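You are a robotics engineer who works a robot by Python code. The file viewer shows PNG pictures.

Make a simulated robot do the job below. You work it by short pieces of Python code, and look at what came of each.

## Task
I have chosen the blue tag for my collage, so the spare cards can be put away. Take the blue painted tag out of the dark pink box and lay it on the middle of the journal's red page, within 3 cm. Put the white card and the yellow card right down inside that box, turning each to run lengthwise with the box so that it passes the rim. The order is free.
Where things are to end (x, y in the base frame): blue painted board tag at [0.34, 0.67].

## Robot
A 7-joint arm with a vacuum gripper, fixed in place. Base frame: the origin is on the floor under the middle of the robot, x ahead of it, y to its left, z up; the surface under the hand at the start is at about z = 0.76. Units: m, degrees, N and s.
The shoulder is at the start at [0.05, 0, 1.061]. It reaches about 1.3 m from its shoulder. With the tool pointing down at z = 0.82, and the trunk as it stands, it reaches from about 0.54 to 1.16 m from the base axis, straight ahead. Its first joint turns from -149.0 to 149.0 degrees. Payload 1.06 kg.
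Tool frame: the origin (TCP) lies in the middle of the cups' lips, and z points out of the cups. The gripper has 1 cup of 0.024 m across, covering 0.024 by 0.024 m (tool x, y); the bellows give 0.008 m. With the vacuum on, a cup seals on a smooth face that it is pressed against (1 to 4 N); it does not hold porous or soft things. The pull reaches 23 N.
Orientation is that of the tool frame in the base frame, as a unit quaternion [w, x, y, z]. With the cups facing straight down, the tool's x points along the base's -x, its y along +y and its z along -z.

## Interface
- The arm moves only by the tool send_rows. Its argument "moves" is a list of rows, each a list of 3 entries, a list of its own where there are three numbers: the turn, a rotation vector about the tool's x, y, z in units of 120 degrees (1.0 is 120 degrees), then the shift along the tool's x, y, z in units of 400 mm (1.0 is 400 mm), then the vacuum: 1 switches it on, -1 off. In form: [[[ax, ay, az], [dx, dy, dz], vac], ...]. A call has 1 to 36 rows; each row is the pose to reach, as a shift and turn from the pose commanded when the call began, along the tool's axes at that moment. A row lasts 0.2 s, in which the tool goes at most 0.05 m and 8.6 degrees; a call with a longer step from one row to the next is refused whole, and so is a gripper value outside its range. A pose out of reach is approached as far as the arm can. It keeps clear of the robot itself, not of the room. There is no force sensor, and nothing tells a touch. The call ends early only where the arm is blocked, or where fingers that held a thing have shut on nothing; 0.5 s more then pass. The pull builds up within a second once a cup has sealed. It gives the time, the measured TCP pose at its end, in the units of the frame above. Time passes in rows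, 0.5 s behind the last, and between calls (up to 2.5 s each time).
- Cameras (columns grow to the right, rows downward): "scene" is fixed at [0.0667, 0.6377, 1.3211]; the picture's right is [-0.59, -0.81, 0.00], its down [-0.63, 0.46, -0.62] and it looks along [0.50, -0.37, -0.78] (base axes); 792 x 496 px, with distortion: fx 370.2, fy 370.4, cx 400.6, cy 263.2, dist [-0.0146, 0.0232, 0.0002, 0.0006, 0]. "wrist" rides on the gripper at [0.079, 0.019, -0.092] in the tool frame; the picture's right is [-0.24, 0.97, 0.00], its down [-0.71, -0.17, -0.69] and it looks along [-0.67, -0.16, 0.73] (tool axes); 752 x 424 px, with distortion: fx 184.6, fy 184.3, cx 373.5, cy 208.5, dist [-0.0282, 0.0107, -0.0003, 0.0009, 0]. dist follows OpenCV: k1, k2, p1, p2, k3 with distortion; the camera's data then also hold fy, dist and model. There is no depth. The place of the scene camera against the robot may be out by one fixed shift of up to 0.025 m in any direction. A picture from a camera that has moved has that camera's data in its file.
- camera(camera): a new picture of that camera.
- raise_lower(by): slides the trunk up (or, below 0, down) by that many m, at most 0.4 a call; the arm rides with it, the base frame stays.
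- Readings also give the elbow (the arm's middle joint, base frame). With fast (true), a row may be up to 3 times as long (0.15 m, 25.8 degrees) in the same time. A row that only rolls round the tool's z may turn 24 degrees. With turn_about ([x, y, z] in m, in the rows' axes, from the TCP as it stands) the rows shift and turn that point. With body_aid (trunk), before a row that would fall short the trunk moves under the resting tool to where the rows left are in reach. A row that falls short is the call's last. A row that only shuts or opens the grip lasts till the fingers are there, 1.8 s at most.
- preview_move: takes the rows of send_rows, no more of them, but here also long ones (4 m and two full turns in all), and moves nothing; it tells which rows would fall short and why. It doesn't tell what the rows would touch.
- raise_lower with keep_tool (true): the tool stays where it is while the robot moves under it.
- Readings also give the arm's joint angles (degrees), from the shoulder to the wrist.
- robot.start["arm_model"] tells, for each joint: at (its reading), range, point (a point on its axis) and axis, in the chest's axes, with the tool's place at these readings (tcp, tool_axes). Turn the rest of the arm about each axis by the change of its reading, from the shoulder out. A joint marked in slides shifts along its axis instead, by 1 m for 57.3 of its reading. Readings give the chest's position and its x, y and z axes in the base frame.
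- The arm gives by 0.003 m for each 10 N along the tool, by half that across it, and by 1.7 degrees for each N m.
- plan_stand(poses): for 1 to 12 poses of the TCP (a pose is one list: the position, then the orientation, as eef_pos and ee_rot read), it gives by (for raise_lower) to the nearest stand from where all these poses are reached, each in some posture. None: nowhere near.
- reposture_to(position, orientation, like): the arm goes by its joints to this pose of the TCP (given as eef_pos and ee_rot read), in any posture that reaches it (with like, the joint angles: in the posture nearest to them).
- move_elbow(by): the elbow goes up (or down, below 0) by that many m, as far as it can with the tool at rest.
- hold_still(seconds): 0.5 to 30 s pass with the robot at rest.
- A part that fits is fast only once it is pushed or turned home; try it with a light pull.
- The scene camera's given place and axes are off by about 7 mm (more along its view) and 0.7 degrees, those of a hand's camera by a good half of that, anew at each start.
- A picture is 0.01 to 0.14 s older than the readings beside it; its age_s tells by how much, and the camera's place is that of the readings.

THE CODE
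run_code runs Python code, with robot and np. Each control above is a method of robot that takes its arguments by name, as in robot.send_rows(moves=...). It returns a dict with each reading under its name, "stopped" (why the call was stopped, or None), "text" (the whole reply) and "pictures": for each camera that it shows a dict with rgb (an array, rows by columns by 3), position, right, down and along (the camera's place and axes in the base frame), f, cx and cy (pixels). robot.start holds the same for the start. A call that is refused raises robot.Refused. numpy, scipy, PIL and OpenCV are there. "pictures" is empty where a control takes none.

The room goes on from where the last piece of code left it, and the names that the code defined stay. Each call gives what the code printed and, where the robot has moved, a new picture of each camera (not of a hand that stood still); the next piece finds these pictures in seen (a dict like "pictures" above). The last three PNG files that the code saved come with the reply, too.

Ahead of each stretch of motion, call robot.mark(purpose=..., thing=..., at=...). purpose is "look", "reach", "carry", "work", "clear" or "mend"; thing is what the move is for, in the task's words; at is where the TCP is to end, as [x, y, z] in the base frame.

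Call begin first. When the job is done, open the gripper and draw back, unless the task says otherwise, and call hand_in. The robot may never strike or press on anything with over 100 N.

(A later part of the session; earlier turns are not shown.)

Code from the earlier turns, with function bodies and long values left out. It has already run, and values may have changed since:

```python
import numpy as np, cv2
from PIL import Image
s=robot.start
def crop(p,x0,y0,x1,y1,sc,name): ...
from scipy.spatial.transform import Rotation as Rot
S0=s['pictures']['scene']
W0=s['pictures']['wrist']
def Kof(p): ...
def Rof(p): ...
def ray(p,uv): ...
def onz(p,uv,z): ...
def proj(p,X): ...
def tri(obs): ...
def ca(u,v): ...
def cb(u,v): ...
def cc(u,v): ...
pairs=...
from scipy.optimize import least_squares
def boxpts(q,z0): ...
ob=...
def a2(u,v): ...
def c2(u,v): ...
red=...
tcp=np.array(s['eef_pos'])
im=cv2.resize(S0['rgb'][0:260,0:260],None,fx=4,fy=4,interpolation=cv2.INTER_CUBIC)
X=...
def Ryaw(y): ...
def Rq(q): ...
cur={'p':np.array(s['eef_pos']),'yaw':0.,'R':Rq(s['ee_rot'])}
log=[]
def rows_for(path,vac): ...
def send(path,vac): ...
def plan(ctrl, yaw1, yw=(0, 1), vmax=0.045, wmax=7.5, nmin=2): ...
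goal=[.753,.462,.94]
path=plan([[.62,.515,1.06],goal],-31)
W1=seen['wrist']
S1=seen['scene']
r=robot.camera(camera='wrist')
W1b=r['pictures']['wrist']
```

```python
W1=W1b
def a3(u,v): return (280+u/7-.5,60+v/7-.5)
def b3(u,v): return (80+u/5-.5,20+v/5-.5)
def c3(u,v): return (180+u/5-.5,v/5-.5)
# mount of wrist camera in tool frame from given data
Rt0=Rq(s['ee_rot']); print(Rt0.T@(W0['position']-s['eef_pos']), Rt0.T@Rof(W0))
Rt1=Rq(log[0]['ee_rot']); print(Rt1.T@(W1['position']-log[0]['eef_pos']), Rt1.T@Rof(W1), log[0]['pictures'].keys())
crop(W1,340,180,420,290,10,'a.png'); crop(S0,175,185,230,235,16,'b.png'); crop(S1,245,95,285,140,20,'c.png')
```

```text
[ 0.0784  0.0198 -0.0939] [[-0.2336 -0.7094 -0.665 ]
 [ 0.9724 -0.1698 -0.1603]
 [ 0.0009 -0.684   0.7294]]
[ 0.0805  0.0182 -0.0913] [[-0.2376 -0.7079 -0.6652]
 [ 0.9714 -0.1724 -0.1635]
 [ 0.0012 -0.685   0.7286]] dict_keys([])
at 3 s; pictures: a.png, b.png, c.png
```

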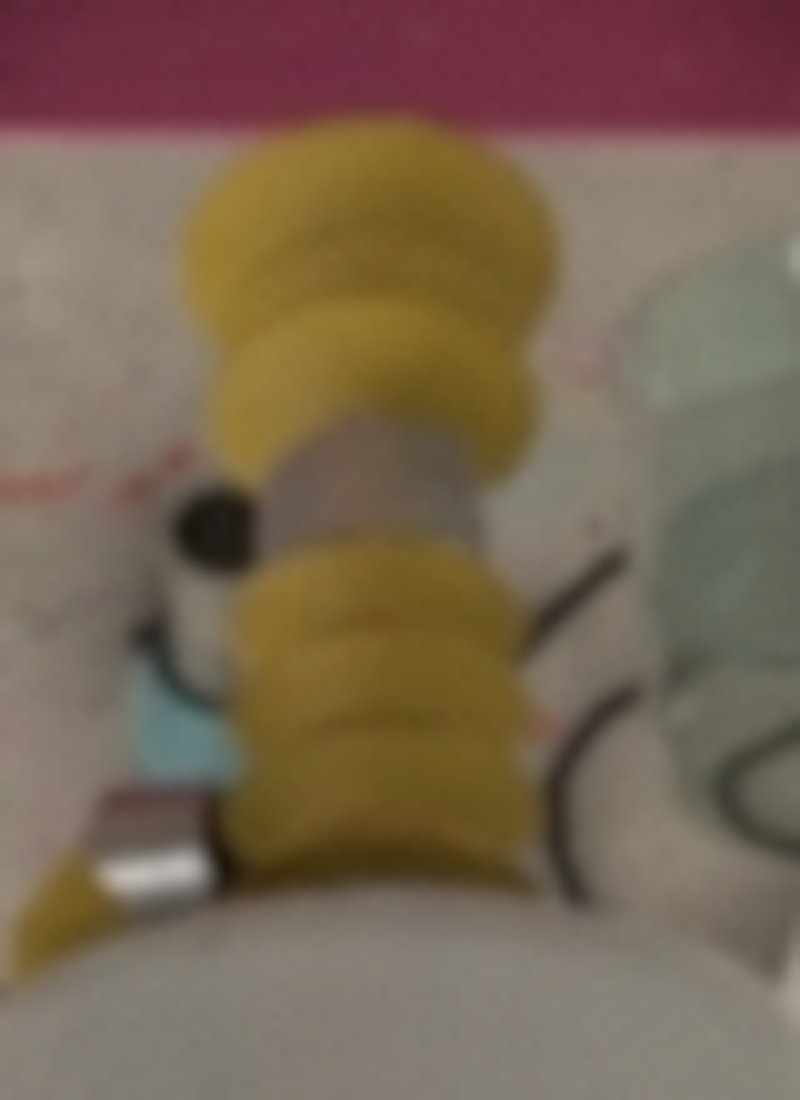

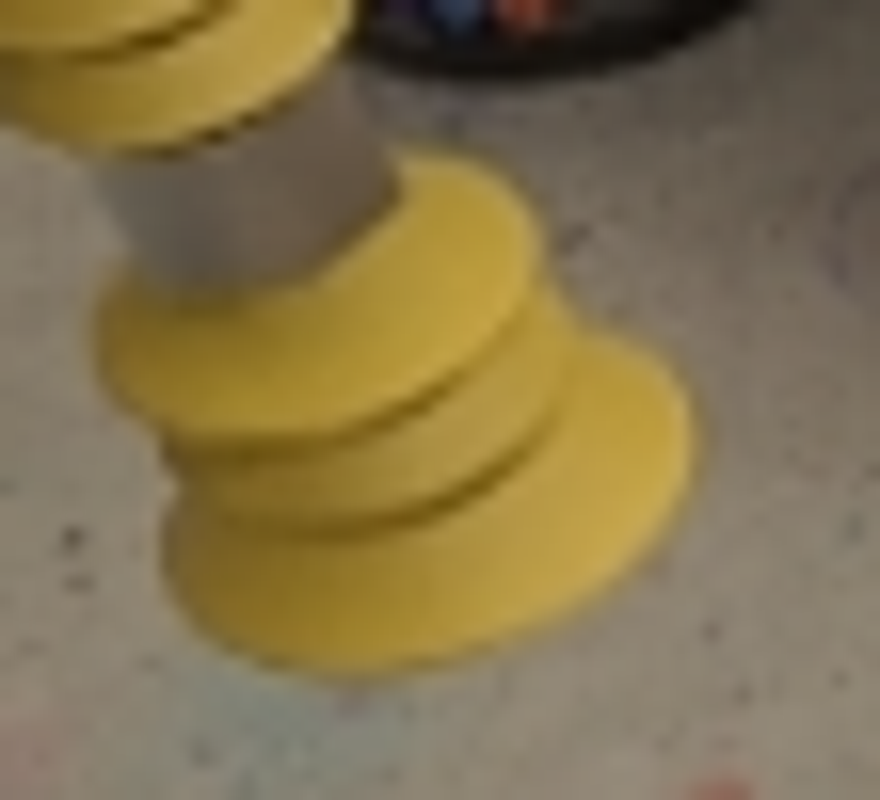

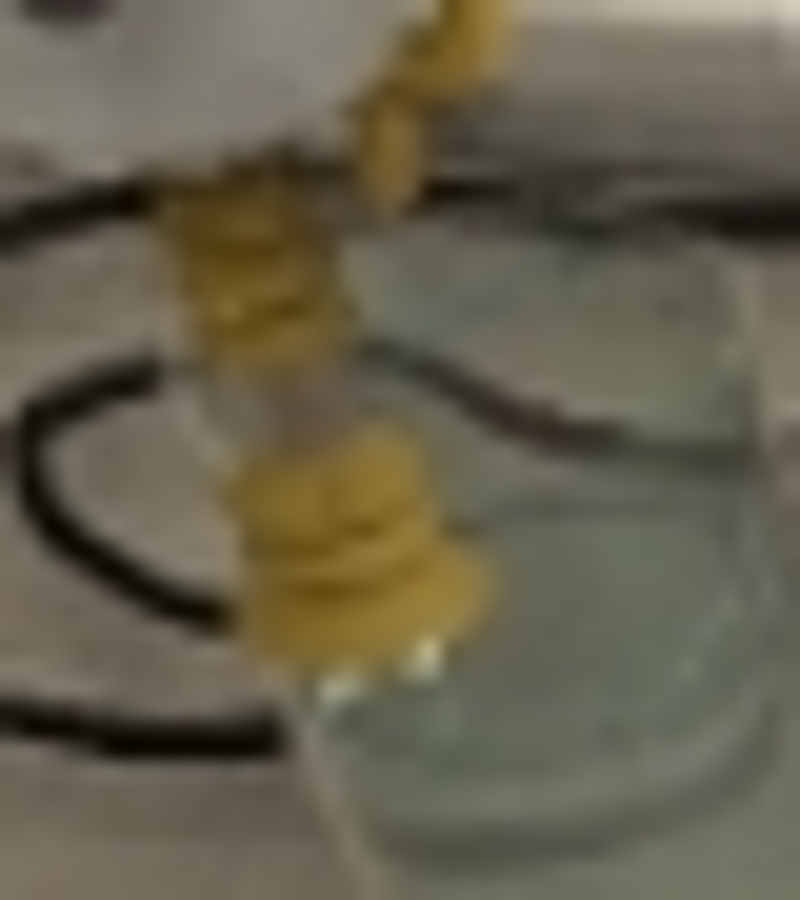

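```python
Mp=np.array([.0792,.019,-.0923]); MR=Rot.from_matrix((Rt0.T@Rof(W0)+Rt1.T@Rof(W1))/2).as_matrix()
def toolpose(W,rd=None):
    R=Rot.from_matrix(Rof(W)@MR.T).as_matrix(); p=W['position']-R@Mp
    if rd is not None:
        p=(p+np.array(rd['eef_pos']))/2; R=Rot.from_matrix([R,Rq(rd['ee_rot'])]).mean().as_matrix()
    return p,R
views={'W0':toolpose(W0,s),'W1':toolpose(W1,log[0])}
def mk(base,pos,R):
    d=dict(base); d.update(position=pos,right=R[:,0],down=R[:,1],along=R[:,2]); return d
def rect(q,z,pre):
    cx,cy,a,L,Wd=q; u=np.array([np.cos(a),np.sin(a),0]); v=np.array([-np.sin(a),np.cos(a),0]); c=np.array([cx,cy,z])
    return {pre+'NL':c-u*L/2+v*Wd/2,pre+'NR':c-u*L/2-v*Wd/2,pre+'FR':c+u*L/2-v*Wd/2,pre+'FL':c+u*L/2+v*Wd/2}
obs=[('S',k,v,.5) for k,v in ob.items()]
for k,n in dict(w1='wNL',w2='wNR',w3='wFR',w4='wFL',y1='yFL',y2='yFR',y3='yNR',y4='yNL').items(): obs+=[('W0',n,pairs[k][1],.6)]
obs+=[('S',n,pairs[k][0],.5) for k,n in dict(w1='wNL',w2='wNR',w3='wFR',w4='wFL').items()]
obs+=[('S','yFL',a2(256,82),.5),('S','yFR',a2(432,103),.5),('S','yNR',a2(262,366),.5),('S','yNL',a2(67,339),.5)]
obs+=[('W0','rNR',cc(661,541),.8),('W0','rFR',cc(595,609),.8),('W0','bNR',cc(674,438),1)]
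obs+=[('W1',k,v,.6) for k,v in {'rNR':a3(54,203),'rNL':a3(1340,209),'rFL':a3(1112,938),'rFR':a3(248,937),'bNR':a3(243,87),'bNL':a3(1143,92),'wNR':b3(355,800),'wNL':b3(575,799),'wFL':b3(763,1038),'wFR':b3(594,1037)}.items()]
free={}
for k,(a,b) in red.items(): obs+=[('S','red'+k,a,.6),('W0','red'+k,b,.7)]; free['red'+k]=tri([(S0,a),(W0,b)])[0]
obs+=[('S','paper',ca(942,640),.6),('W0','paper',cc(413,297),.7),('W1','paper',b3(228,96),.8)]; free['paper']=np.array([.51,.35,.77])
obs+=[('S','tcpW0',(201.4,215.6),.6),('S','tcpW1',(262.85,124.75),.6),('W1','tcpW1',(376.5,205.5),.7)]
def unpack(x):
    cams={'S':mk(S0,S0['position']+x[0:3],Rot.from_rotvec(x[3:6]).as_matrix()@Rof(S0))}
    mp=Mp+x[6:9]; mr=Rot.from_rotvec(x[9:12]).as_matrix()@MR
    P=boxpts(x[12:18],x[18]); P.update(rect(x[19:24],x[29],'w')); P.update(rect(x[24:29],x[29],'y'))
    i=30
    for k in free: P[k]=x[i:i+3]; i+=3
    pri=[x[0:3]/.013,x[3:6]/.008,x[6:9]/.003,x[9:12]/.005]
    for k,(p,R) in views.items():
        p=p+x[i:i+3]; R=Rot.from_rotvec(x[i+3:i+6]).as_matrix()@R; pri+=[x[i:i+3]/.001,x[i+3:i+6]/.002]; i+=6
        cams[k]=mk(W0,p+R@mp,R@mr); P['tcp'+k]=p
    return cams,P,np.concatenate(pri),(mp,mr)
def res(x):
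    cams,P,pri,(mp,mr)=unpack(x)
    wid=(.024*184.6/(-mp@mr[:,2])-37.4)/.8
    return np.concatenate([(proj(cams[c],P[k])[0]-uv)/sg for c,k,uv,sg in obs]+[pri,[wid]])
def fit():
    global cams,P,mount,X
    x0=np.r_[np.zeros(12),[.755,.465,.79,.145,.107,.086,.76],[.61,.11,-.78,.12,.075],[.67,.74,-.78,.13,.075],.765,np.concatenate(list(free.values())),np.zeros(6*len(views))]
    r=least_squares(res,x0,x_scale=.01,loss='soft_l1',f_scale=2); X=r.x; sd=np.sqrt(np.diag(np.linalg.inv(r.jac.T@r.jac)))
    cams,P,_,mount=unpack(X)
    print('cost',r.cost,len(obs)); print('scene',X[:6],'\nwrist',X[6:12],sd[6:12]); print('box',X[12:19],sd[12:19],np.degrees(X[14])); print('white',X[19:24],sd[19:24],np.degrees(X[21])); print('yellow',X[24:29],sd[24:29],np.degrees(X[26])); print('z',X[29],sd[29])
    for j,k in enumerate(free): print(k,P[k],sd[30+3*j:33+3*j])
    for j,o in enumerate(obs):
        if np.abs(r.fun[2*j:2*j+2]).max()>1.8: print('res',o[:2],r.fun[2*j:2*j+2])
fit()
```

```text
cost 15.52788240804637 50
scene [-0.01    0.0023  0.0048 -0.002  -0.0092  0.0017] 
wrist [ 0.0001 -0.0017  0.0043  0.001  -0.0068 -0.001 ] [0.0012 0.0006 0.0013 0.0032 0.003  0.0032]
box [0.7596 0.4655 0.7894 0.1478 0.1085 0.0867 0.7643] [0.0016 0.0013 0.0045 0.001  0.0009 0.001  0.0021] 45.22755355903292
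white [ 0.6237  0.0993 -0.7859  0.1274  0.0764] [0.002  0.0024 0.0069 0.0013 0.0009] -45.027281276856804
yellow [ 0.672   0.743  -0.7832  0.1281  0.0768] [0.0032 0.0018 0.0079 0.0012 0.0011] -44.87135176256037
z 0.7617813805690425 0.0024537200685586127
redfl [0.4987 0.6967 0.8062] [0.0096 0.002  0.0121]
redfr [0.3362 0.5034 0.804 ] [0.0029 0.0024 0.0064]
rednr [0.201  0.6178 0.8049] [0.002  0.0016 0.005 ]
rednl [0.3655 0.8229 0.8043] [0.0035 0.0033 0.007 ]
paper [0.5192 0.3368 0.7664] [0.0018 0.0017 0.0023]
res ('W0', 'rNR') [-0.7464 -2.4152]
at 3 s; pictures: none, as the robot has not moved
```

```python
def boxframe():
    a=X[14]; return np.array([X[12],X[13],0]),np.array([np.cos(a),np.sin(a),0]),np.array([np.sin(a),-np.cos(a),0])
bc,bu,bv=boxframe()
def inbox(p): return np.array([(p-bc)@bu,(p-bc)@bv,p[2]])
for z in(.765,.768,.772):
  print('z',z)
  for n,uv in dict(b_far_l=(368,428),b_far_r=(795,427),b_ch=(858,360),b_r=(870,228),b_l=(340,230),o1=(523,447),o2=(940,447),o3=(988,510),o4=(972,622),o5=(905,680),o6=(540,675),floorFR=(345,682),floorFL=(1012,688),floorR=(264,228),floorL=(1100,232)).items():
    print(n,inbox(onz(cams['W1'],a3(*uv),z)))
# hand's shape
for n,uv in dict(camlow=c3(247,527),camlow2=c3(152,482),camin=c3(270,462)).items():
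    for h in(.07,.08,.09,.1): print(n,h,inbox(onz(cams['S'],uv,P['tcpW1'][2]+h))-inbox(P['tcpW1']))
o,d=ray(cams['W1'],(333,290)); 
def axdist(c,uv,t):
    o,d=ray(c,uv); k=-((o-t)[:2]@d[:2])/(d[:2]@d[:2]); q=o+k*d-t; return np.linalg.norm(q[:2]),q[2]
for uv in[(333,290),(428,292),(320,380),(443,380),(313,335),(314,305)]: print(uv,axdist(cams['W1'],uv,P['tcpW1']))
for uv in[(452,470),(428,520),(316,495),(290,415),(420,365),(200,300),(412,270)]: print(uv,axdist(cams['S'],c3(*uv),P['tcpW1']))
```

```text
z 0.765
b_far_l [-0.0602 -0.0009  0.765 ]
b_far_r [ 0.0215 -0.0014  0.765 ]
b_ch [ 0.0322 -0.0134  0.765 ]
b_r [ 0.032  -0.0347  0.765 ]
b_l [-0.0603 -0.0341  0.765 ]
o1 [-0.0307  0.0025  0.765 ]
o2 [0.0498 0.002  0.765 ]
o3 [0.0612 0.0141 0.765 ]
o4 [0.062  0.0378 0.765 ]
o5 [0.0496 0.0513 0.765 ]
o6 [-0.0301  0.0507  0.765 ]
floorFR [-0.0731  0.0525  0.765 ]
floorFL [0.0734 0.053  0.765 ]
floorR [-0.0735 -0.0344  0.765 ]
floorL [ 0.0721 -0.0345  0.765 ]
z 0.768
b_far_l [-0.0595 -0.0019  0.768 ]
b_far_r [ 0.0212 -0.0024  0.768 ]
b_ch [ 0.0318 -0.0142  0.768 ]
b_r [ 0.0316 -0.0353  0.768 ]
b_l [-0.0596 -0.0347  0.768 ]
o1 [-0.0304  0.0015  0.768 ]
o2 [0.0491 0.001  0.768 ]
o3 [0.0604 0.0129 0.768 ]
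o4 [0.0613 0.0363 0.768 ]
o5 [0.049  0.0497 0.768 ]
o6 [-0.0298  0.0491  0.768 ]
floorFR [-0.0723  0.0509  0.768 ]
floorFL [0.0725 0.0514 0.768 ]
floorR [-0.0727 -0.035   0.768 ]
floorL [ 0.0712 -0.0351  0.768 ]
z 0.772
b_far_l [-0.0587 -0.0032  0.772 ]
b_far_r [ 0.0208 -0.0037  0.772 ]
b_ch [ 0.0313 -0.0154  0.772 ]
b_r [ 0.031  -0.0361  0.772 ]
b_l [-0.0587 -0.0355  0.772 ]
o1 [-0.03    0.0001  0.772 ]
o2 [ 0.0483 -0.0003  0.772 ]
o3 [0.0594 0.0114 0.772 ]
o4 [0.0602 0.0344 0.772 ]
o5 [0.0482 0.0476 0.772 ]
o6 [-0.0294  0.047   0.772 ]
floorFR [-0.0712  0.0488  0.772 ]
floorFL [0.0713 0.0493 0.772 ]
floorR [-0.0716 -0.0358  0.772 ]
floorL [ 0.07   -0.0359  0.772 ]
camlow 0.07 [ 0.0161 -0.0581  0.07  ]
camlow 0.08 [ 0.0041 -0.0756  0.08  ]
camlow 0.09 [-0.008  -0.0931  0.09  ]
camlow 0.1 [-0.02   -0.1106  0.1   ]
camlow2 0.07 [ 0.0633 -0.0333  0.07  ]
camlow2 0.08 [ 0.0498 -0.0515  0.08  ]
camlow2 0.09 [ 0.0363 -0.0698  0.09  ]
camlow2 0.1 [ 0.0228 -0.0881  0.1   ]
camin 0.07 [ 0.0282 -0.0133  0.07  ]
camin 0.08 [ 0.0158 -0.0322  0.08  ]
camin 0.09 [ 0.0034 -0.0511  0.09  ]
camin 0.1 [-0.009  -0.0699  0.1   ]
(333, 290) (np.float64(0.018930422377574842), np.float64(0.05617899860196174))
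(428, 292) (np.float64(0.021178397043138234), np.float64(0.057615128557989115))
(320, 380) (np.float64(0.018607037025557247), np.float64(0.08404797968847022))
(443, 380) (np.float64(0.02029853744758593), np.float64(0.08397351788054241))
(313, 335) (np.float64(0.02335073130665405), np.float64(0.07266927052521754))
(314, 305) (np.float64(0.025162020725962866), np.float64(0.06323532945024313))
(452, 470) (np.float64(0.029635480497216784), np.float64(0.057565780755630125))
(428, 520) (np.float64(0.016133840643248597), np.float64(0.04066237144803864))
(316, 495) (np.float64(0.01955574414677886), np.float64(0.05734109674475063))
(290, 415) (np.float64(0.019051373577947523), np.float64(0.08608322085936193))
(420, 365) (np.float64(0.02884456179508632), np.float64(0.09540090794323575))
(200, 300) (np.float64(0.0343818830302305), np.float64(0.12699185550712289))
(412, 270) (np.float64(0.03496047174255404), np.float64(0.12605370512265013))
at 3 s; pictures: none, as the robot has not moved
```

```python
def frombox(u,v,z): return bc+u*bu+v*bv+[0,0,z]
def intool(c,k):
    R=views[k][1]; return mk(c,R.T@(c['position']-P['tcp'+k]),R.T@Rof(c))
print('knob',tri([(intool(cams['S'],'W0'),(163,145)),(intool(cams['S'],'W1'),c3(338,460)),(intool(cams['W1'],'W1'),(355,338))]))
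cur['p']=P['tcpW1'].copy(); print(cur['p'])
g=frombox(-.014,-.020,.805)
robot.mark(purpose='reach',thing='blue painted tag',at=frombox(-.014,-.020,.765).tolist())
path=plan([g+[0,0,.09],g+[0,0,.06],g],-31,vmax=.035)
r=send(path,-1)
```

```text
knob (array([ 0.0266, -0.0005, -0.0777]), [0.0014, 0.0016, 0.0006])
[0.7549 0.4669 0.936 ]
t: 4.9
eef_pos: [0.7324, 0.4662, 0.8082]
ee_rot: [0.0, 0.266, 0.964, -0.001]
joint angles: [-34.3, 85.9, 10.3, 9.7, -0.2, -86.0, 65.2]
elbow: [0.6532, 0.4115, 1.0069]
joints allow a turn about the tool's z of: [100.0, -230.0]
trunk travel left (down, up): [-0.556, 0.154]
chest position: [0.0005, 0.0005, 1.0598]
chest axes: [[1.0, 0.0, 0.0], [0.0, 1.0, -0.0002], [0.0, 0.0002, 1.0]]
stopped None cmd [0.7356 0.4696 0.805 ] rot err [-0.1104  0.0306  0.1481]
at 5 s; pictures: scene, wrist
```

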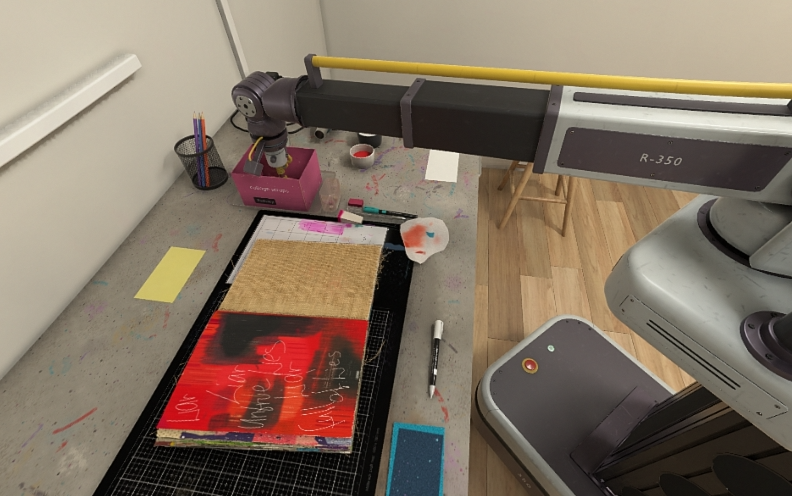

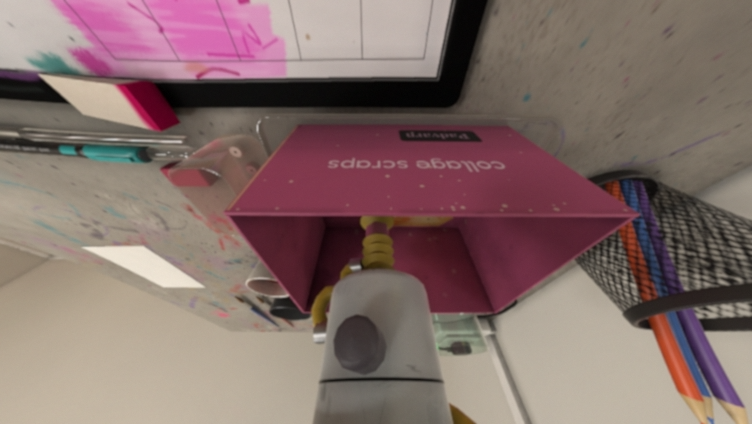

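```python
W2=seen['wrist']; S2=seen['scene']; print(toolpose(W2)[0],toolpose(W1)[0],toolpose(W0)[0])
crop(W2,210,100,430,330,6,'a.png'); crop(W2,430,100,650,330,6,'b.png'); crop(W2,70,220,230,310,8,'c.png')
```

```text
[0.7329 0.4666 0.8086] [0.7543 0.4669 0.9358] [0.3209 0.6427 1.1253]
at 5 s; pictures: a.png, b.png, c.png
```

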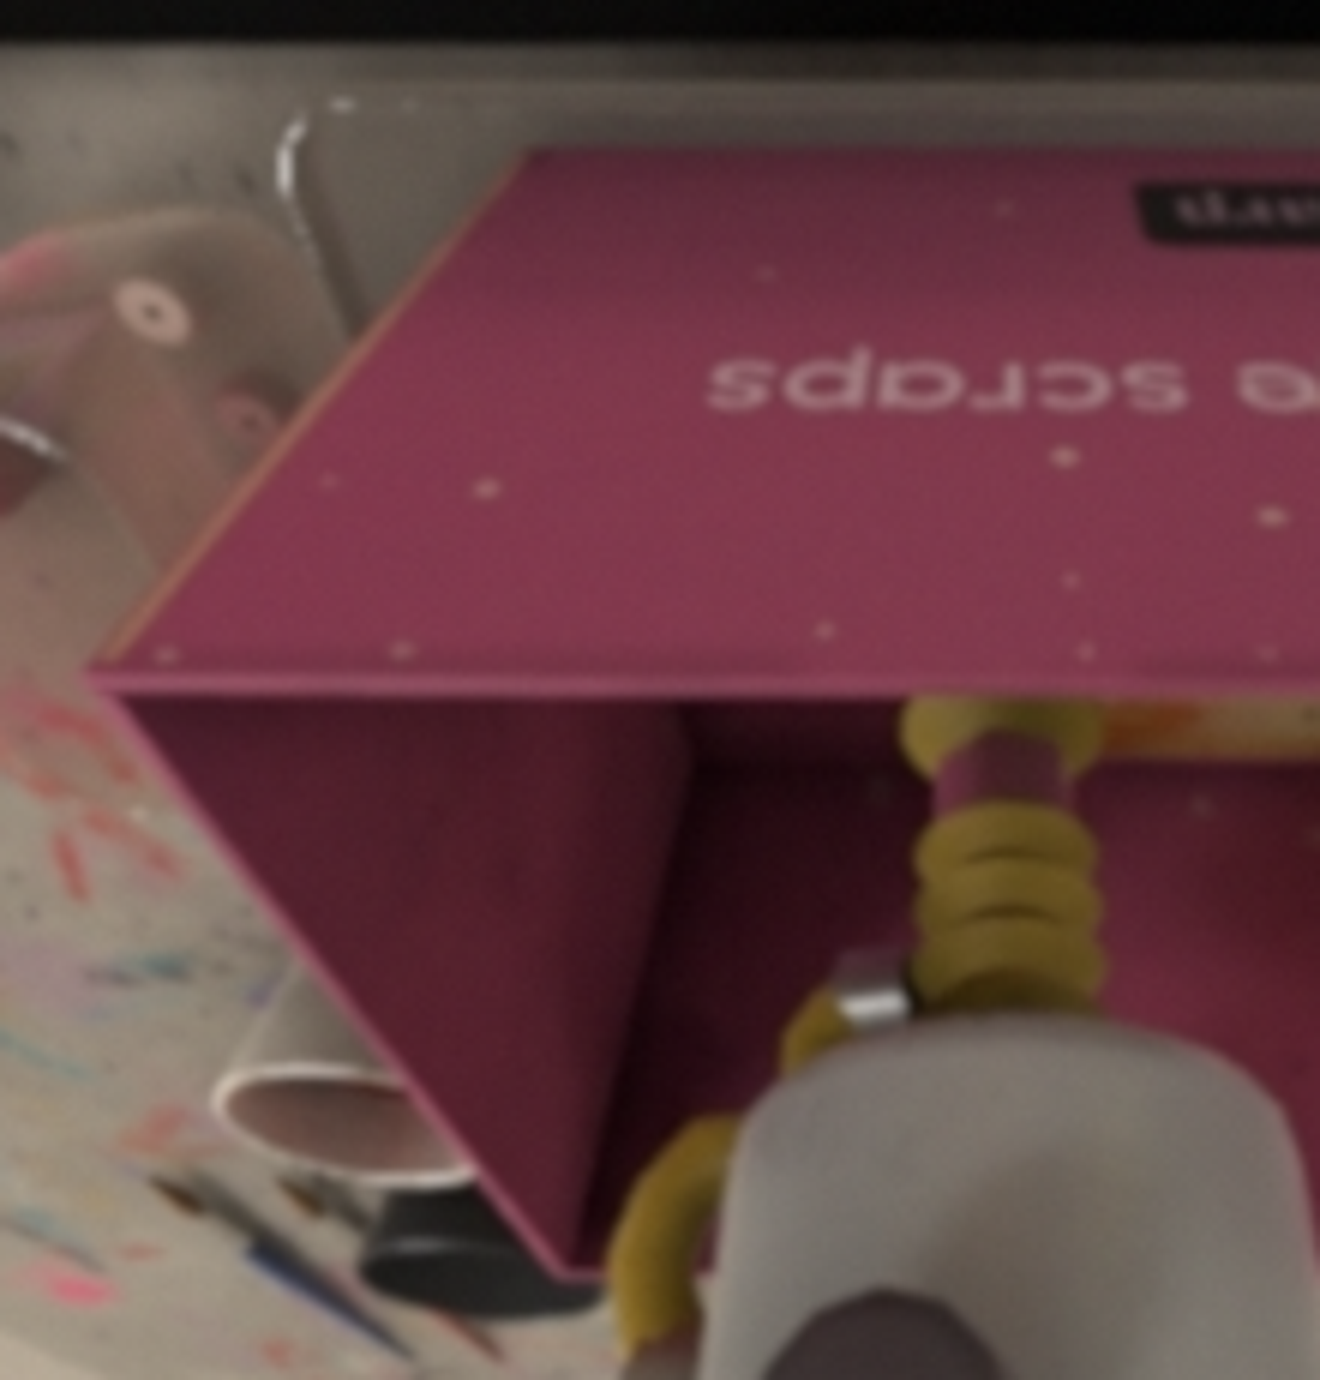

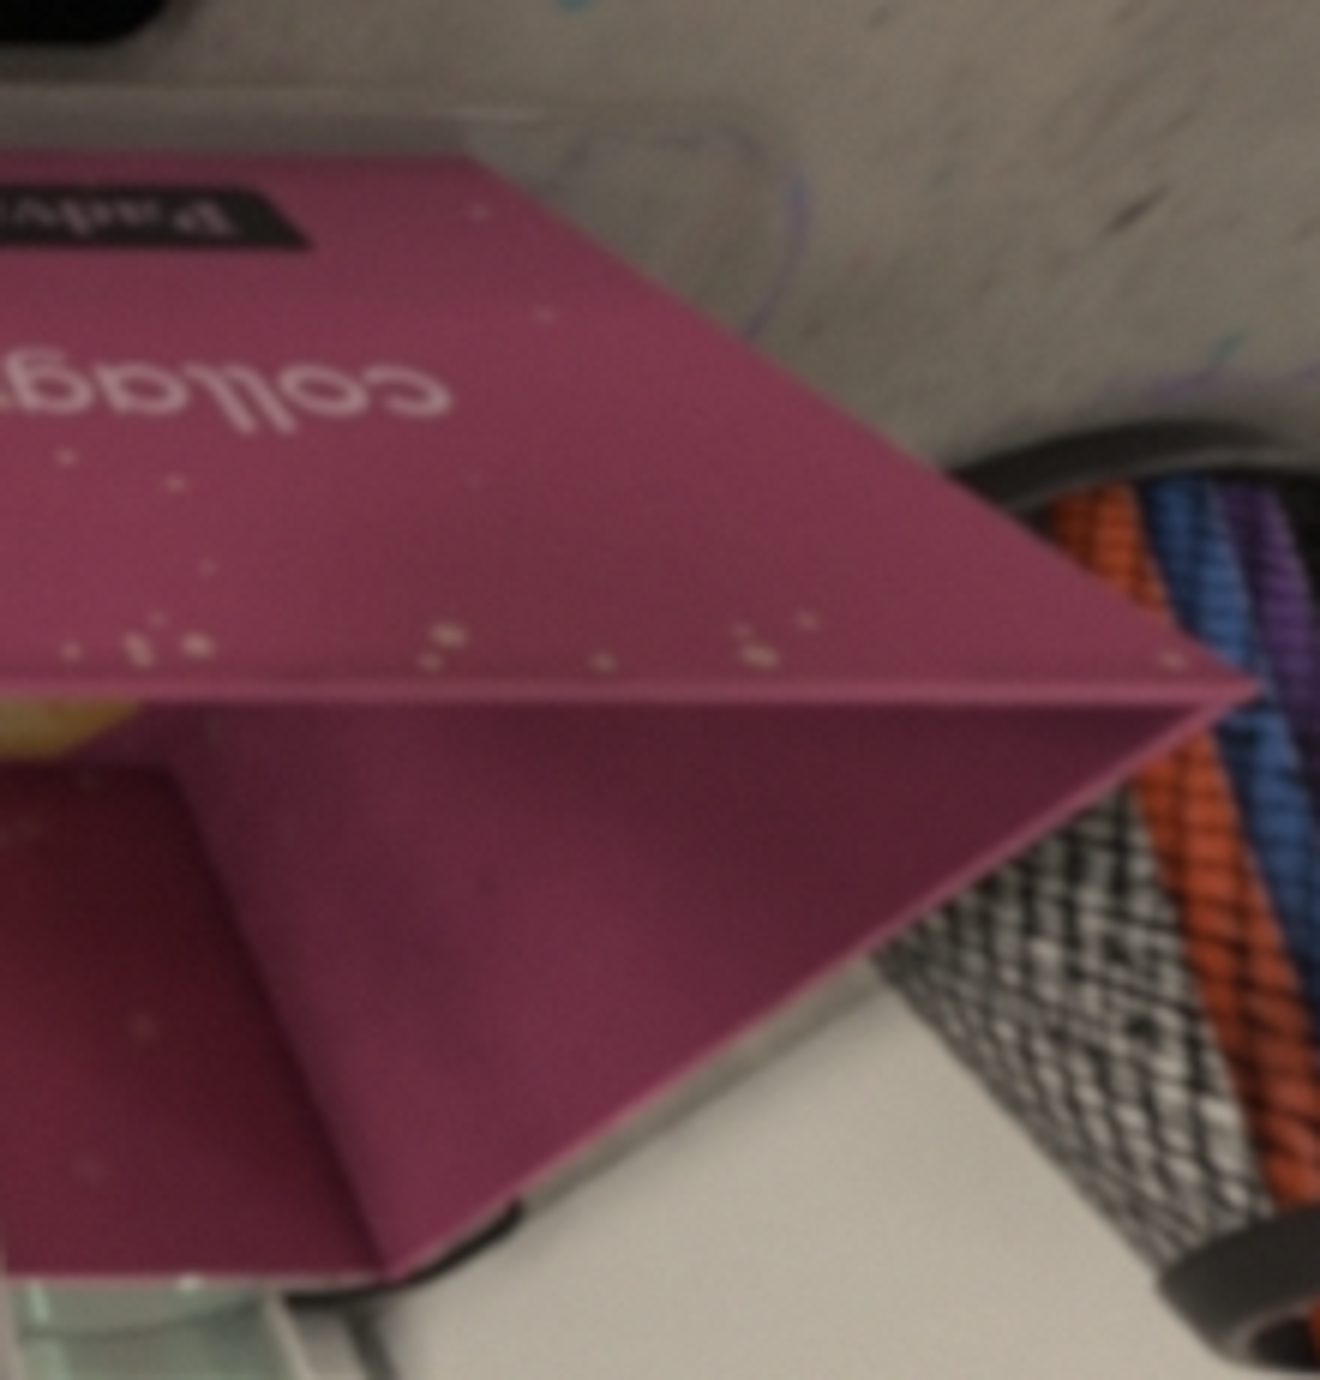

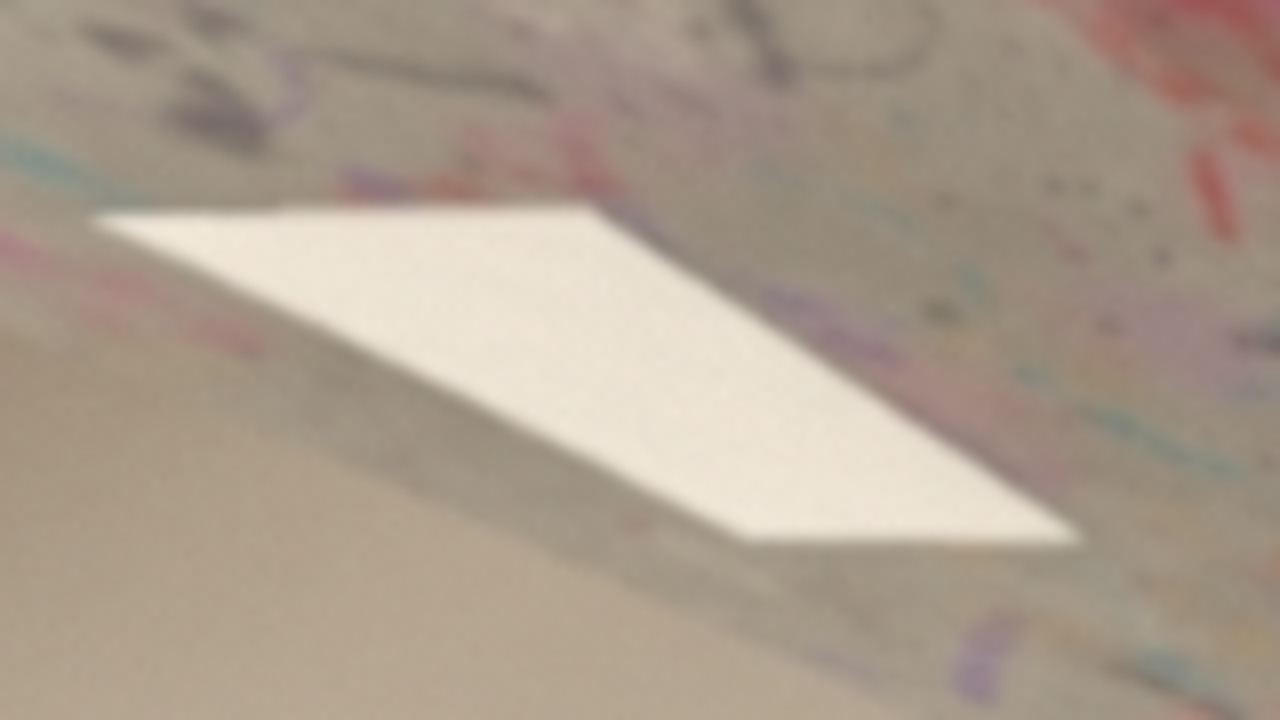

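```python
def px(x0,y0,sc): return lambda u,v:(x0+u/sc-.5,y0+v/sc-.5)
A=px(210,100,6);B=px(430,100,6);C=px(70,220,8)
views['W2']=toolpose(W2,log[1])
obs+=[('W2',k,v,.7) for k,v in dict(rNR=A(80,672),bNR=A(532,148),rFR=A(560,1280),rNL=B(1268,683),bNL=B(467,155),rFL=B(397,1280),wNR=C(82,215),wNL=C(590,204),wFL=C(1090,543),wFR=C(748,541)).items()]
obs+=[('W2','flFR',A(692,760),1),('W1','flFR',a3(345,682),1),('W2','flFL',B(172,768),.7),('W1','flFL',a3(1012,688),1),('W2','o5',B(55,757),.8),('W1','o5',a3(905,680),.8)]
free.update(flFR=frombox(-.07,.05,.767),flFL=frombox(.07,.05,.767),o5=frombox(.05,.05,.767))
fit(); bc,bu,bv=boxframe()
for k in('flFR','flFL','o5','tcpW2'): print(k,inbox(P[k]),P[k])
for n,uv in dict(b_far_l=(368,428),b_far_r=(795,427),b_ch=(858,360),b_r=(870,228),b_l=(340,230)).items(): print(n,inbox(onz(cams['W1'],a3(*uv),.770)))
```

```text
cost 19.059905883347867 66
scene [-0.0101  0.002   0.0057 -0.001  -0.0077  0.0024] 
wrist [-0.0001 -0.0018  0.0041  0.     -0.0049 -0.0013] [0.0012 0.0005 0.0012 0.0025 0.0021 0.0031]
box [0.7592 0.4661 0.79   0.1478 0.1085 0.0877 0.7631] [0.0013 0.0011 0.0041 0.0008 0.0007 0.0007 0.0016] 45.26404449162708
white [ 0.6235  0.0996 -0.7822  0.1273  0.0763] [0.0017 0.002  0.0062 0.001  0.0007] -44.81708798679488
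yellow [ 0.6721  0.7438 -0.7836  0.1282  0.077 ] [0.0025 0.0014 0.0078 0.0011 0.0011] -44.894755810260186
z 0.7608016817489667 0.0018436126416946563
redfl [0.4985 0.6973 0.8056] [0.0095 0.0019 0.012 ]
redfr [0.3359 0.5036 0.8034] [0.0028 0.0023 0.0062]
rednr [0.2004 0.618  0.8045] [0.0018 0.0015 0.0049]
rednl [0.3652 0.8237 0.8036] [0.0034 0.0031 0.0069]
paper [0.5188 0.3373 0.7659] [0.0015 0.0015 0.0019]
flFR [0.7448 0.3778 0.7655] [0.0021 0.0036 0.0041]
flFL [0.8477 0.4803 0.7657] [0.0038 0.0016 0.0034]
o5 [0.8304 0.466  0.7654] [0.003  0.0016 0.0033]
res ('W0', 'rNR') [-0.7405 -2.3107]
flFR [-0.0728  0.0519  0.7655] [0.7448 0.3778 0.7655]
flFL [0.0724 0.0528 0.7657] [0.8477 0.4803 0.7657]
o5 [0.05   0.0506 0.7654] [0.8304 0.466  0.7654]
tcpW2 [-0.0186 -0.0186  0.8086] [0.7329 0.4659 0.8086]
b_far_l [-0.059  -0.0028  0.77  ]
b_far_r [ 0.021  -0.0032  0.77  ]
b_ch [ 0.0315 -0.015   0.77  ]
b_r [ 0.0313 -0.0358  0.77  ]
b_l [-0.0591 -0.0352  0.77  ]
at 5 s; pictures: none, as the robot has not moved
```

```python
cur['p']=P['tcpW2'].copy()
g=frombox(-.016,-.0195,.7635)
path=plan([g+[0,0,.02],g],-31,vmax=.018)
r=send(path,[-1]*(len(path)-2)+[1,1])
```

```text
t: 6.2
eef_pos: [0.7351, 0.4677, 0.7645]
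ee_rot: [0.0, 0.266, 0.964, -0.001]
joint angles: [-34.4, 82.9, 10.5, 9.9, -0.2, -83.0, 65.3]
elbow: [0.653, 0.4139, 0.971]
joints allow a turn about the tool's z of: [100.0, -230.0]
trunk travel left (down, up): [-0.556, 0.154]
chest position: [0.0004, 0.0003, 1.0598]
chest axes: [[1.0, 0.0, 0.0001], [0.0, 1.0, 0.0001], [-0.0001, -0.0001, 1.0]]
stopped None cmd [0.7341 0.4684 0.7635] rot err [-0.1104  0.0306  0.1481]
at 6 s; pictures: scene, wrist
```

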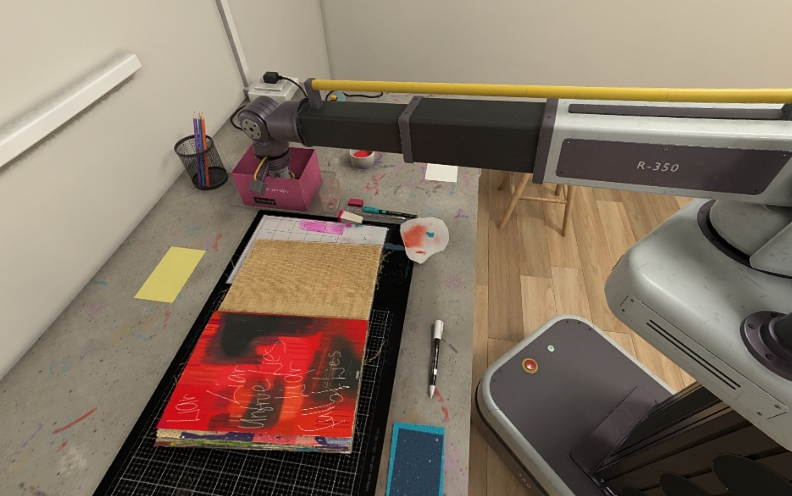

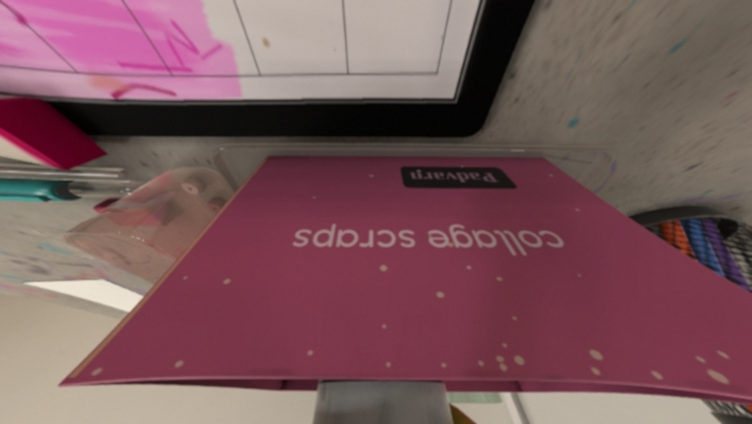

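```python
robot.mark(purpose='carry',thing='blue painted tag',at=[.347,.663,.806])
path=plan([frombox(-.016,-.018,.785),frombox(-.014,-.008,.81),frombox(-.014,-.012,.885)],-31,vmax=.035)
r=send(path,1)
```

```text
t: 7.8
eef_pos: [0.7382, 0.4648, 0.8833]
ee_rot: [0.0, 0.266, 0.964, -0.001]
joint angles: [-33.9, 91.1, 10.4, 9.8, -0.2, -91.3, 64.9]
elbow: [0.6583, 0.4102, 1.0734]
joints allow a turn about the tool's z of: [100.0, -230.0]
trunk travel left (down, up): [-0.556, 0.154]
chest position: [0.0005, 0.0004, 1.0597]
chest axes: [[1.0, 0.0, 0.0], [0.0, 1.0, -0.0001], [0.0, 0.0001, 1.0]]
stopped None cmd [0.7408 0.4646 0.885 ] rot err [-0.1104  0.0306  0.1481]
at 8 s; pictures: scene, wrist
```

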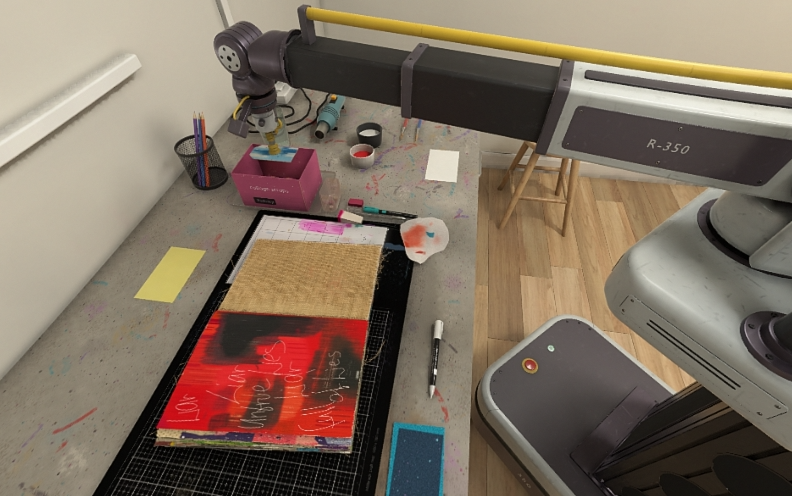

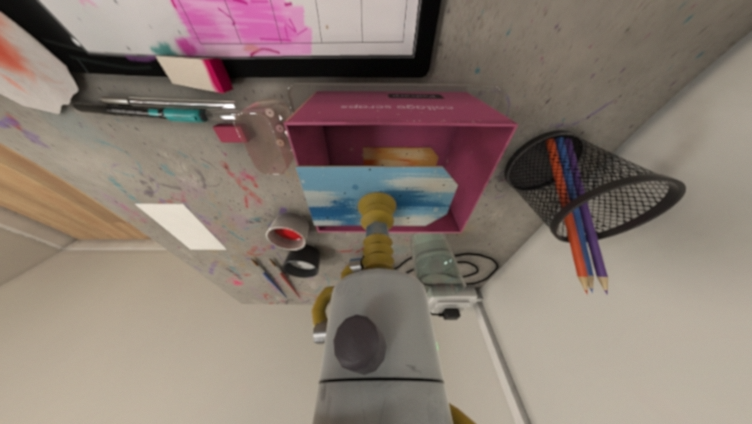

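```python
W4=seen['wrist']; S4=seen['scene']; rd4=log[-1]
TC=mk(W0,*mount)
cs=np.array([onz(TC,uv,0.) for uv in[(297,166),(312,226),(442,166),(457,182),(449,211),(431,225)]]); print(cs)
uv_=(Ryaw(-31)@cs.T).T@np.array([bu,bv]).T; print(uv_)
ctr=(uv_.max(0)+uv_.min(0))/2; off_t=Ryaw(-31).T@(ctr[0]*bu+ctr[1]*bv); print(ctr,off_t)
g=np.array([.343,.667,.835])-Ryaw(59)@off_t
cur['p']=(cur['p']+toolpose(W4,rd4)[0])/2
path=plan([[.66,.51,.925],g+[.03,-.015,.075],g],59,yw=(.03,.97))
print(len(path),robot.preview_move(moves=rows_for(path,1))['text'])
robot.mark(purpose='carry',thing='blue painted tag',at=[g[0],g[1],.805])
r=send(path,1)
```

```text
[[ 0.0386 -0.0353  0.    ]
 [-0.0087 -0.0499  0.    ]
 [ 0.0201  0.0412  0.    ]
 [ 0.0072  0.0498  0.    ]
 [-0.0162  0.0462  0.    ]
 [-0.0278  0.0341  0.    ]]
[[-0.0434 -0.0291]
 [-0.0464  0.0203]
 [ 0.0352 -0.0293]
 [ 0.0467 -0.0188]
 [ 0.0488  0.0048]
 [ 0.0397  0.0189]]
[ 0.0012 -0.0045] [0.0041 0.0022 0.    ]
16 every row is in reach
t: 11.4
eef_pos: [0.3513, 0.6667, 0.8354]
ee_rot: [-0.001, -0.492, 0.871, 0.001]
joint angles: [-65.7, 87.4, 7.5, 7.0, 0.1, -87.4, 6.7]
elbow: [0.3104, 0.5766, 1.0309]
joints allow a turn about the tool's z of: [160.0, -170.0]
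trunk travel left (down, up): [-0.556, 0.154]
chest position: [0.0005, 0.0005, 1.0598]
chest axes: [[1.0, 0.0, 0.0], [0.0, 1.0, -0.0002], [0.0, 0.0002, 1.0]]
stopped None cmd [0.347  0.6694 0.835 ] rot err [ 0.0433  0.1561 -0.0786]
at 11 s; pictures: scene, wrist
```

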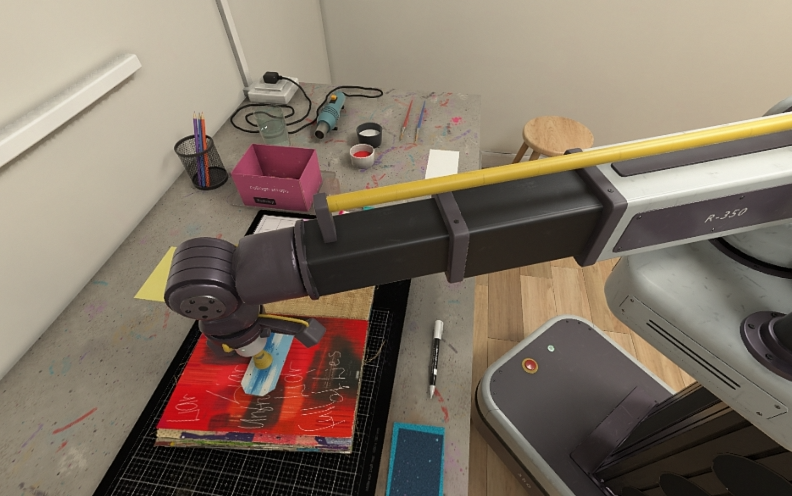

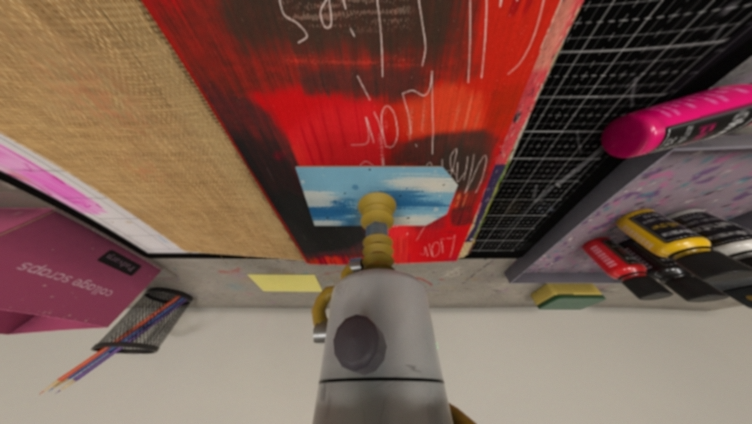

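```python
W5=seen['wrist']; S5=seen['scene']; rd5=log[-1]
def wcam(W,rd=None):
    p,R=toolpose(W,rd); return mk(W,p+R@mount[0],R@mount[1])
def scam(Sx): d=dict(cams['S']); d['rgb']=Sx['rgb']; return d
def ortho(c,ctr,z,hu,hv,res=.0005):
    us=np.arange(-hu,hu,res); vs=np.arange(-hv,hv,res); U,V=np.meshgrid(us,vs)
    Pts=np.array([ctr[0],ctr[1],z])+U[...,None]*bu+V[...,None]*bv
    m=proj(c,Pts.reshape(-1,3)).reshape(len(vs),len(us),2).astype(np.float32)
    return cv2.remap(np.ascontiguousarray(c['rgb']),m[...,0],m[...,1],cv2.INTER_CUBIC)
c5=wcam(W5,rd5); print(toolpose(W5)[0])
ctr_=np.array([.35,.66,0])-.055*bu
def hp(im):
    g=im[...,1].astype(np.float32); return cv2.GaussianBlur(g,(0,0),1.5)-cv2.GaussianBlur(g,(0,0),6)
for z in np.arange(.785,.82,.002):
    a=hp(ortho(c5,ctr_,z,.04,.06,.001)); b=hp(ortho(scam(S0),ctr_,z,.055,.075,.001))
    m=cv2.matchTemplate(b,a,cv2.TM_CCOEFF_NORMED); _,mx,_,loc=cv2.minMaxLoc(m); print(round(z,3),round(mx,3),np.array(loc)-15)
crop(W5,230,0,560,300,4,'a.png'); crop(W5,235,250,335,305,12,'b.png')
```

```text
[0.3516 0.6677 0.8346]
0.785 0.345 [2 8]
0.787 0.367 [2 7]
0.789 0.385 [1 6]
0.791 0.403 [1 5]
0.793 0.438 [1 5]
0.795 0.483 [1 4]
0.797 0.534 [1 3]
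0.799 0.585 [1 2]
0.801 0.629 [0 1]
0.803 0.662 [0 0]
0.805 0.662 [ 0 -1]
0.807 0.65 [-1 -2]
0.809 0.615 [-1 -3]
0.811 0.556 [-1 -4]
0.813 0.493 [-2 -4]
0.815 0.435 [-2 -5]
0.817 0.377 [-2 -6]
0.819 0.324 [-3 -7]
at 11 s; pictures: a.png, b.png
```

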